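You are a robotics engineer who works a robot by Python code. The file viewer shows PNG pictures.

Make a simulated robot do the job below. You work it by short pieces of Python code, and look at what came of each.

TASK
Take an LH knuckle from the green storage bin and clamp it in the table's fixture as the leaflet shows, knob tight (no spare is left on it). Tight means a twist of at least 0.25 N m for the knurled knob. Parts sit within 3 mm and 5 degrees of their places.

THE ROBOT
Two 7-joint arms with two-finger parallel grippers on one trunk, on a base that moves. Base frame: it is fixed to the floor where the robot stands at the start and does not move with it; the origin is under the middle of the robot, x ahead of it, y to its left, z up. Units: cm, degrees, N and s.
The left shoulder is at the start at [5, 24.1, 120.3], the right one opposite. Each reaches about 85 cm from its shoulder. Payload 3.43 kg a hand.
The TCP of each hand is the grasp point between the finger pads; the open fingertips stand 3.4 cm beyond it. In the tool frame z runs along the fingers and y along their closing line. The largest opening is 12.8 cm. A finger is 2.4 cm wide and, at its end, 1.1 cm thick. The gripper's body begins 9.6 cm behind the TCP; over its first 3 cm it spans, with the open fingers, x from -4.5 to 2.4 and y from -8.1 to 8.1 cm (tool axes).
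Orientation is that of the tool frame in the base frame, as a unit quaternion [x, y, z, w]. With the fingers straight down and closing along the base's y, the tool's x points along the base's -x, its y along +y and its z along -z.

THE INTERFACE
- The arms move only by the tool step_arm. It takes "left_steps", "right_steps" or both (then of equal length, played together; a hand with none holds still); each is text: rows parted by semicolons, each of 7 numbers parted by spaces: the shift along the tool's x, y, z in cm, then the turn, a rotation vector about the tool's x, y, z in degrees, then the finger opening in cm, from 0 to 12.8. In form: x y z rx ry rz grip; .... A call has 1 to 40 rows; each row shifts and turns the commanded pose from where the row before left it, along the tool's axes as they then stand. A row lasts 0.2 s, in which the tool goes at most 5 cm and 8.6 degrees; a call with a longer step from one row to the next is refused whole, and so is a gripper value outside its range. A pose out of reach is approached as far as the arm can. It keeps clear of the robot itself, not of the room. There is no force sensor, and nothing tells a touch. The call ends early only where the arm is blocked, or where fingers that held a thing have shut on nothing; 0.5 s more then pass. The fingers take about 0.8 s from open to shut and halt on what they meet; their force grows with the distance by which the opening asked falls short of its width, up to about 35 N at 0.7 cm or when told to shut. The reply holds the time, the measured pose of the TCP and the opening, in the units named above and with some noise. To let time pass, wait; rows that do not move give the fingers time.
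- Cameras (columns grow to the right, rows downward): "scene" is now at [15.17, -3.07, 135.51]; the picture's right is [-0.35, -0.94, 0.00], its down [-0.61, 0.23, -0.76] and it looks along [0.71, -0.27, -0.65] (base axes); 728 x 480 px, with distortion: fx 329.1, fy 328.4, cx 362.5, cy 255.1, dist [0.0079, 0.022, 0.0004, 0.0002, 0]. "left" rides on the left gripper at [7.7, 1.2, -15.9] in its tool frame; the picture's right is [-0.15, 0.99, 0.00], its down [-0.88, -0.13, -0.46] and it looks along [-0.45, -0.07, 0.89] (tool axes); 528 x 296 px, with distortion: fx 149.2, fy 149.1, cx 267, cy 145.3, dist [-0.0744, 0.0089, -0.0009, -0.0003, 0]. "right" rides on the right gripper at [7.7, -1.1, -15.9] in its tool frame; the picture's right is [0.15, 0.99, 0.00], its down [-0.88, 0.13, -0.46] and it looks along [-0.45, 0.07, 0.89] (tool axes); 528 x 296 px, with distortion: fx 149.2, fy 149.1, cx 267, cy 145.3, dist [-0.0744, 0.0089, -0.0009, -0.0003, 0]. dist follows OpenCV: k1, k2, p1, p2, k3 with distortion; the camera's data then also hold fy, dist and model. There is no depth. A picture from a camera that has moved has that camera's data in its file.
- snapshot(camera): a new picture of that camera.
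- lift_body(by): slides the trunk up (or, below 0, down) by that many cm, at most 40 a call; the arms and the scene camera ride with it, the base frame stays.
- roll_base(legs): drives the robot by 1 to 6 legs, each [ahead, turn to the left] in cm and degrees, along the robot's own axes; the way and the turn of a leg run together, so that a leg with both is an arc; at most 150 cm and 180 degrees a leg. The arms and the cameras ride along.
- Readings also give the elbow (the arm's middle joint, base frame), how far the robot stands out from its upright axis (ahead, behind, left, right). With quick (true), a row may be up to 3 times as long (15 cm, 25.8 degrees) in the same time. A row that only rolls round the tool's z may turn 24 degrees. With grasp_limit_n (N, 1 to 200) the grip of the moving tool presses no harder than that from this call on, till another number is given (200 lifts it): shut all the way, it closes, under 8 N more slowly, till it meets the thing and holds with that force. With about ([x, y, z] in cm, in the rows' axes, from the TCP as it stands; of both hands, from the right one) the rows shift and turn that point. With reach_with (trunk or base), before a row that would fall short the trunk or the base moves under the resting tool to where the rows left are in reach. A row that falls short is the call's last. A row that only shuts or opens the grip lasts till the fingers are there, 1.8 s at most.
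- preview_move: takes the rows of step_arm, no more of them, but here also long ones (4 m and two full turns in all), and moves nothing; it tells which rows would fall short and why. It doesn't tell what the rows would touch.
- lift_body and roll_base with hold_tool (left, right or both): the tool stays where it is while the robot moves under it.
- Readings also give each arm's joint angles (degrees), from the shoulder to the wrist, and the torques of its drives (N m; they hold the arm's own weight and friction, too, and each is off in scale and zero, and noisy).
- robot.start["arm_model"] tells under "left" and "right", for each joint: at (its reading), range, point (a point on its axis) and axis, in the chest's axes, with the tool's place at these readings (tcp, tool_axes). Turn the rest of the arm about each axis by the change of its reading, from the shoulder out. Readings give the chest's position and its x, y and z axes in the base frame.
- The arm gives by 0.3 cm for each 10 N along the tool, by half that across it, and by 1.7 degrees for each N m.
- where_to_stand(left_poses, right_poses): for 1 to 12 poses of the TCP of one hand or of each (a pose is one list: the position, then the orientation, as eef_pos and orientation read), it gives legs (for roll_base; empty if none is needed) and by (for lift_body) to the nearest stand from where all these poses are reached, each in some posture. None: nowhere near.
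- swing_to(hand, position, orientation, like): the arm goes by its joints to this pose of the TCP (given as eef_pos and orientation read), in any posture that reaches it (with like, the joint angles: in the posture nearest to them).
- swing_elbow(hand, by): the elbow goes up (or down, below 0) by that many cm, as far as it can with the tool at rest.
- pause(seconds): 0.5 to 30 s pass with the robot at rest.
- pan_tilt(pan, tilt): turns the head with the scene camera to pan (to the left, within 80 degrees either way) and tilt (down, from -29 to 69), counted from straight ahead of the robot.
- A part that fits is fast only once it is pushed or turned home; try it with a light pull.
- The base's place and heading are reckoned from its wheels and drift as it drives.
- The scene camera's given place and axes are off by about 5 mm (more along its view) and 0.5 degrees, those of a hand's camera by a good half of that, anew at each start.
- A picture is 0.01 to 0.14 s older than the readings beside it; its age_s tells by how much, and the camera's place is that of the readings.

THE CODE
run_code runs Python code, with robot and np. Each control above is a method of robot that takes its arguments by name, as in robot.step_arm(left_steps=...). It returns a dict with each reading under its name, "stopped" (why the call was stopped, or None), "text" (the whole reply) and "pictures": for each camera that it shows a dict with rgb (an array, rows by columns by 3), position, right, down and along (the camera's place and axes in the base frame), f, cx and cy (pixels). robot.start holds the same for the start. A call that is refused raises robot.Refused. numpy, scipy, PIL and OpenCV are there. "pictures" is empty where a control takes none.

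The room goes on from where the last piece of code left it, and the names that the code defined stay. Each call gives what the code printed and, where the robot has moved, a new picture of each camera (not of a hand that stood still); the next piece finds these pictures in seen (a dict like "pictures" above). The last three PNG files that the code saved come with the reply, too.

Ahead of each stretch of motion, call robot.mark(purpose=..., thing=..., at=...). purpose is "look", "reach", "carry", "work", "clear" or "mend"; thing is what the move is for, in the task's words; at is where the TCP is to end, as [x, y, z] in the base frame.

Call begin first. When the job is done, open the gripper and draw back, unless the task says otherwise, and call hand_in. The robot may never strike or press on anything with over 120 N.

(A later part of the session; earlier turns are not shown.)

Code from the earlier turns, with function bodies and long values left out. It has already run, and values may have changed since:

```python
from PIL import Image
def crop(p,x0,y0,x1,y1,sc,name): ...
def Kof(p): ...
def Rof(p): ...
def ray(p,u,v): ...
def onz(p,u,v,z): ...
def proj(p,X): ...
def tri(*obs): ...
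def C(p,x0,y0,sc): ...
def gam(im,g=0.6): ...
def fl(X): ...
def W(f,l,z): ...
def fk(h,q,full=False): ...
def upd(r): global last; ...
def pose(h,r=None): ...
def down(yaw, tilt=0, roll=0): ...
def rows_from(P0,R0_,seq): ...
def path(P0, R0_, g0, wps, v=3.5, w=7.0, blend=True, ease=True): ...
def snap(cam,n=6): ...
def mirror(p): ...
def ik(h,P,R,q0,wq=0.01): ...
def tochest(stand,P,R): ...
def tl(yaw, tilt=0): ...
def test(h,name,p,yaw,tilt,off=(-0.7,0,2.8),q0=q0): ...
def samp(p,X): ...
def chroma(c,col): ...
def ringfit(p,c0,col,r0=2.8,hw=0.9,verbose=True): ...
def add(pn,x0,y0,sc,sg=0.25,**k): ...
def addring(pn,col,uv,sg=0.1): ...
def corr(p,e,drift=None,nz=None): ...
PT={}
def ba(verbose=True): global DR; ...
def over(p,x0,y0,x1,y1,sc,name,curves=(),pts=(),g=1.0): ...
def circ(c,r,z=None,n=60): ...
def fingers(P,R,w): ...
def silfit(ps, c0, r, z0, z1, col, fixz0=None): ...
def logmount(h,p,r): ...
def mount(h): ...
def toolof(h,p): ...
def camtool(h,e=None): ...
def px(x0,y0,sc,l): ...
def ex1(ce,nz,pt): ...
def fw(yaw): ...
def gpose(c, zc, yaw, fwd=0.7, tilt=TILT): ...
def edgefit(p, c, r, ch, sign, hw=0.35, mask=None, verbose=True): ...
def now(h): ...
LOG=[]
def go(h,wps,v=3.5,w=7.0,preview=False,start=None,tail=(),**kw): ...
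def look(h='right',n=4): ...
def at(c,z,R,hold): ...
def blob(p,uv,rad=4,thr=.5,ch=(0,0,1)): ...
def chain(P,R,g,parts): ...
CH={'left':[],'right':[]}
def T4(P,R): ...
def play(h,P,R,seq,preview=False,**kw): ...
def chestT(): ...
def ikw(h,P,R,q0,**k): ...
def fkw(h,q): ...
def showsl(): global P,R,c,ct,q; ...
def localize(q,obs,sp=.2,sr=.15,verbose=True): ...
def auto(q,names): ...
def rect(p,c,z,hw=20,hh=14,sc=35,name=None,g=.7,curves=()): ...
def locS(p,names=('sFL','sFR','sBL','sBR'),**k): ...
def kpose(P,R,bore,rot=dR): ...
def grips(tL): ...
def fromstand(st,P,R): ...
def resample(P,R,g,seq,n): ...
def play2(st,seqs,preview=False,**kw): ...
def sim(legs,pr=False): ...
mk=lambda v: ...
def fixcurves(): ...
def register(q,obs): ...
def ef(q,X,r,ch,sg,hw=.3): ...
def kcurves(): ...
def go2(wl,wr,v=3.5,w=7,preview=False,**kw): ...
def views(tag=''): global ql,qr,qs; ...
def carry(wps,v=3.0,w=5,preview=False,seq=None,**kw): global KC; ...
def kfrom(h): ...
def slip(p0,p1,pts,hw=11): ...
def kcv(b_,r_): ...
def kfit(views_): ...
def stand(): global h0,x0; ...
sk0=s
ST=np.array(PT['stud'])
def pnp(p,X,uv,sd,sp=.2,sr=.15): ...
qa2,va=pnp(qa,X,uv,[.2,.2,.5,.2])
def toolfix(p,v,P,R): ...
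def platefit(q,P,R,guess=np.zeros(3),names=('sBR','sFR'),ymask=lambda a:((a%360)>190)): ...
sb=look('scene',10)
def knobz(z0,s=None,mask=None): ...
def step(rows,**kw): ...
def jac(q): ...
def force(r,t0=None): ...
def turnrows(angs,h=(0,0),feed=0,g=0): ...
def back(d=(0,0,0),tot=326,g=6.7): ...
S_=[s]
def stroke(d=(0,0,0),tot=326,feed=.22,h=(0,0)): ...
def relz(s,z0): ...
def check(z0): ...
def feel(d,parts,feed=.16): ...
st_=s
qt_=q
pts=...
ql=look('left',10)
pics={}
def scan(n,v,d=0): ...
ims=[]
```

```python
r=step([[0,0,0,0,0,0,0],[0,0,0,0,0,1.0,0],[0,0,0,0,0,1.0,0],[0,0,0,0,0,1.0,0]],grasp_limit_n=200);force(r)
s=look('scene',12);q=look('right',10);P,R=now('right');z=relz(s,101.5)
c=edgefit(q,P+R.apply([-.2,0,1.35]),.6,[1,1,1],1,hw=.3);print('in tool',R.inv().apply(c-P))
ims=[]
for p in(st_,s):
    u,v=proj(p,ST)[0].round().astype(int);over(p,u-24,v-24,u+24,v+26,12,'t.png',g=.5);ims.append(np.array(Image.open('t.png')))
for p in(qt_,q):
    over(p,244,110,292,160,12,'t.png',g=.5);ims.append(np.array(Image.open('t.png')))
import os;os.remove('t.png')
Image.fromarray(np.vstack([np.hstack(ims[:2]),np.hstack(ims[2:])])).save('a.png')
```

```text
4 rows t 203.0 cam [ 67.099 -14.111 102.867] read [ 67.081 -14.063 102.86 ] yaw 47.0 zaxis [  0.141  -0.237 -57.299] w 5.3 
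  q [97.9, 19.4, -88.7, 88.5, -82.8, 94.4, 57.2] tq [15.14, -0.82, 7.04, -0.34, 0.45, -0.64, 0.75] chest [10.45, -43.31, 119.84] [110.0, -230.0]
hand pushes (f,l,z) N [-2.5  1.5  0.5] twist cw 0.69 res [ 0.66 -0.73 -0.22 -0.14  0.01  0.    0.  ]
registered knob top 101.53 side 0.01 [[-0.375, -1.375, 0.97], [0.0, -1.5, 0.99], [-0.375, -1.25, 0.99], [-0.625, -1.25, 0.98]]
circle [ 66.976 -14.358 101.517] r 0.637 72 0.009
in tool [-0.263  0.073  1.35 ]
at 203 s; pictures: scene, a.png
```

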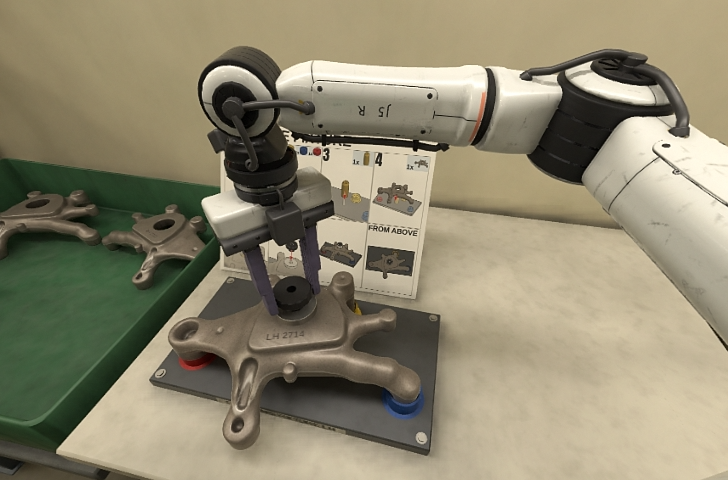

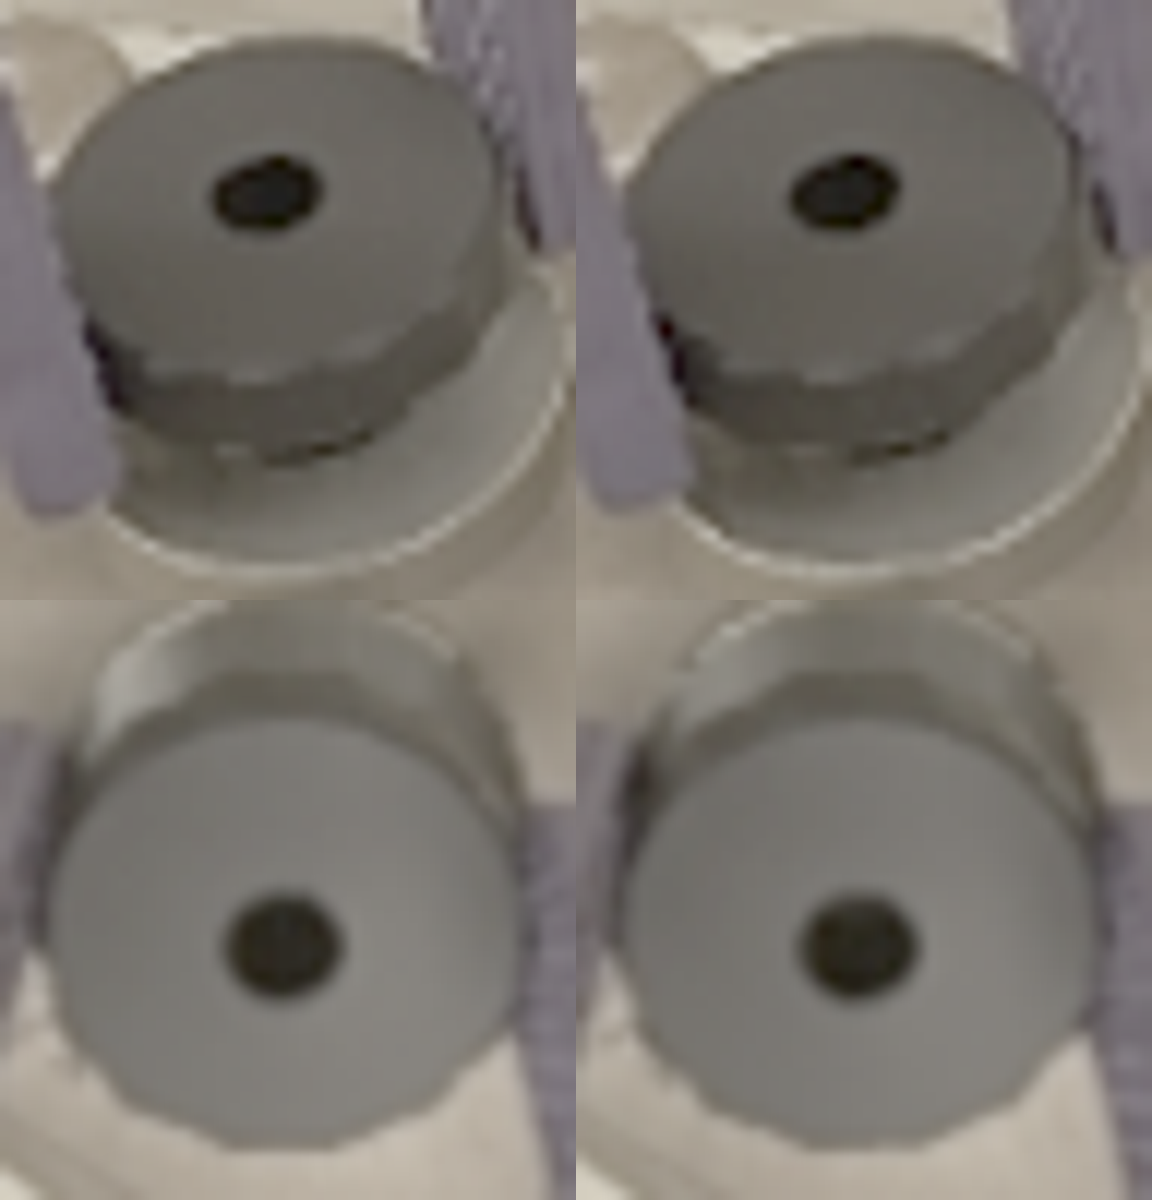

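```python
P,R=now('right');Pe=W(68,-29,112)
seq=[(P,R,7.5)]+path(P,R,7.5,[(P+[0,0,5.5],R,7.5),(Pe,R,7.5)],3.0)
pv=play('right',P,R,seq,preview=True)
if 'every row' in pv['text']:
    robot.mark(purpose='clear',thing='knurled knob',at=list(map(float,Pe)))
    r=play('right',P,R,seq)
    s=look('scene',12);z=relz(s,101.5)
    for p_,o_ in zip(pts,slip(sb,s,pts,hw=9)): print(p_,o_)
    over(s,140,240,450,460,3.6,'c.png',g=.8)
    q=look('right',8);crop(q,130,0,400,190,4,'a.png')
```

```text
9 every row is in reach
right 9 rows; t 205.8 at [ 67.686 -29.043 111.893] err [-0.314 -0.043 -0.107] read err [-0.168 -0.066  0.04 ] rot err [ 0.063 -0.094 -1.038] w 7.47 
  q [109.9, 44.8, -84.4, 111.3, -69.5, 102.9, 58.2] tq [11.15, -1.22, 5.86, -1.88, 0.02, 0.05, 0.03] chest [10.52, -43.26, 120.24]
registered knob top 101.51 side 0.0 [[0.0, -0.125, 0.99], [0.0, -0.125, 0.98], [0.0, 0.0, 1.0], [0.0, 0.0, 0.99]]
(286, 338) (0.0, 0.0, 0.99)
(343, 281) (0.0, -0.125, 0.97)
(290, 372) (0.0, 0.0, 1.0)
(221, 331) (0.0, 0.0, 0.99)
(186, 331) (0.0, 0.0, 1.0)
(238, 427) (0.0, -0.125, 1.0)
(386, 319) (-0.125, -0.125, 0.99)
(404, 385) (0.0, -0.125, 1.0)
(161, 375) (0.0, 0.0, 1.0)
(420, 438) (0.0, 0.0, 1.0)
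(432, 319) (0.0, 0.0, 1.0)
(231, 282) (0.0, 0.0, 1.0)
at 206 s; pictures: scene, right, c.png, a.png
```

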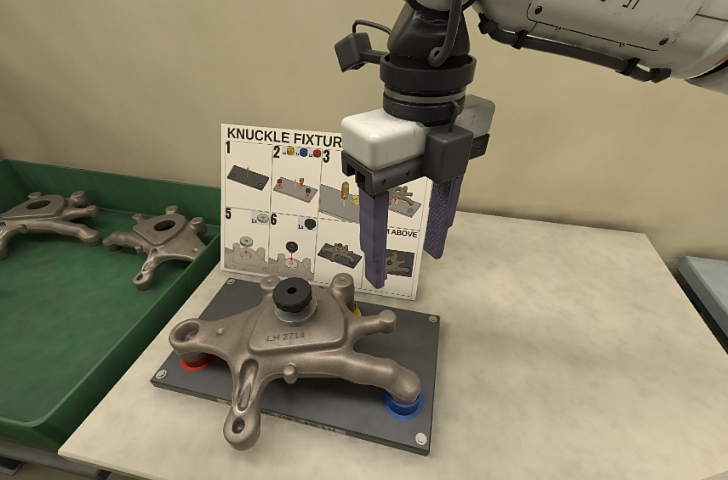

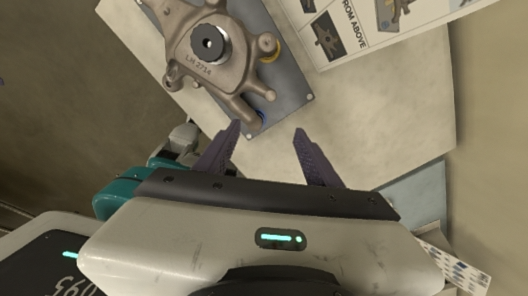

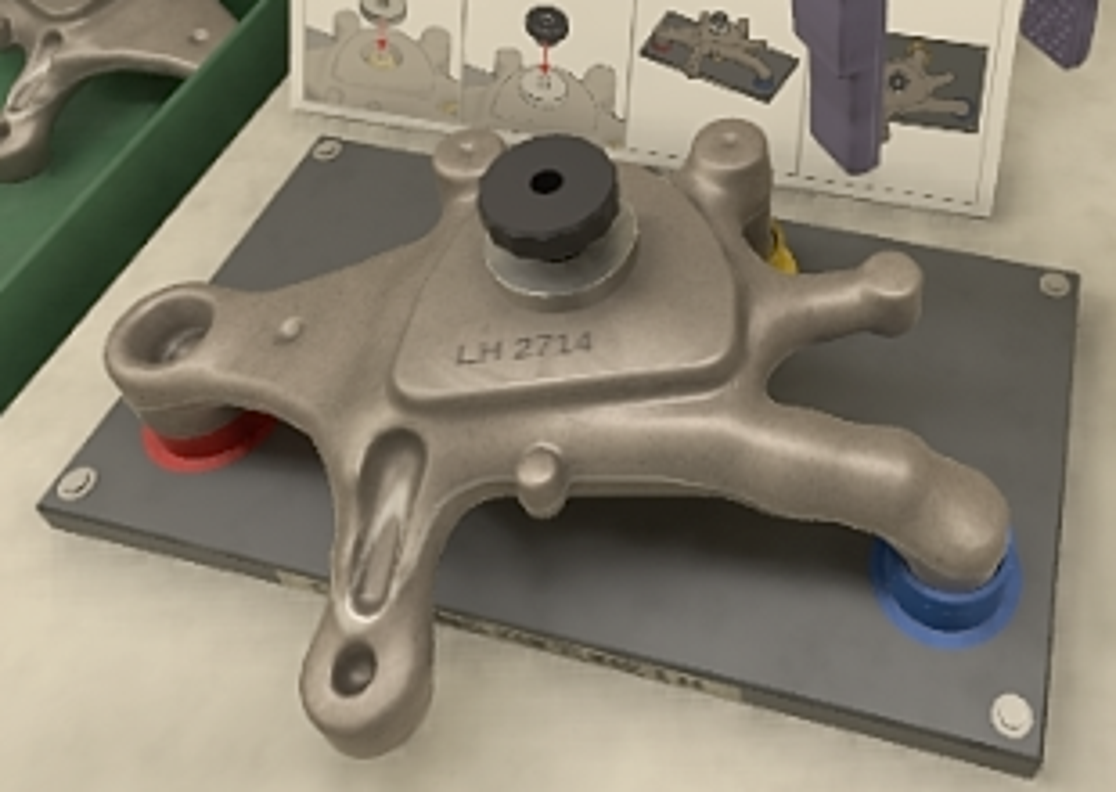

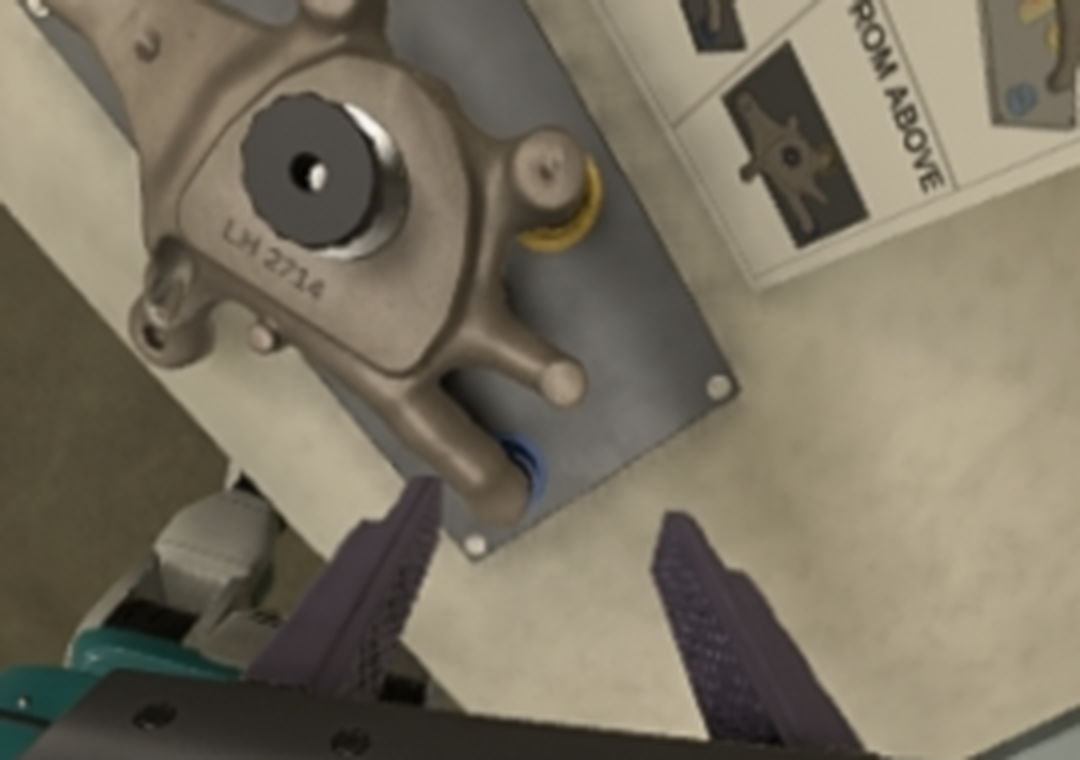

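Request:
hand_in()

```text
Handed in.
```

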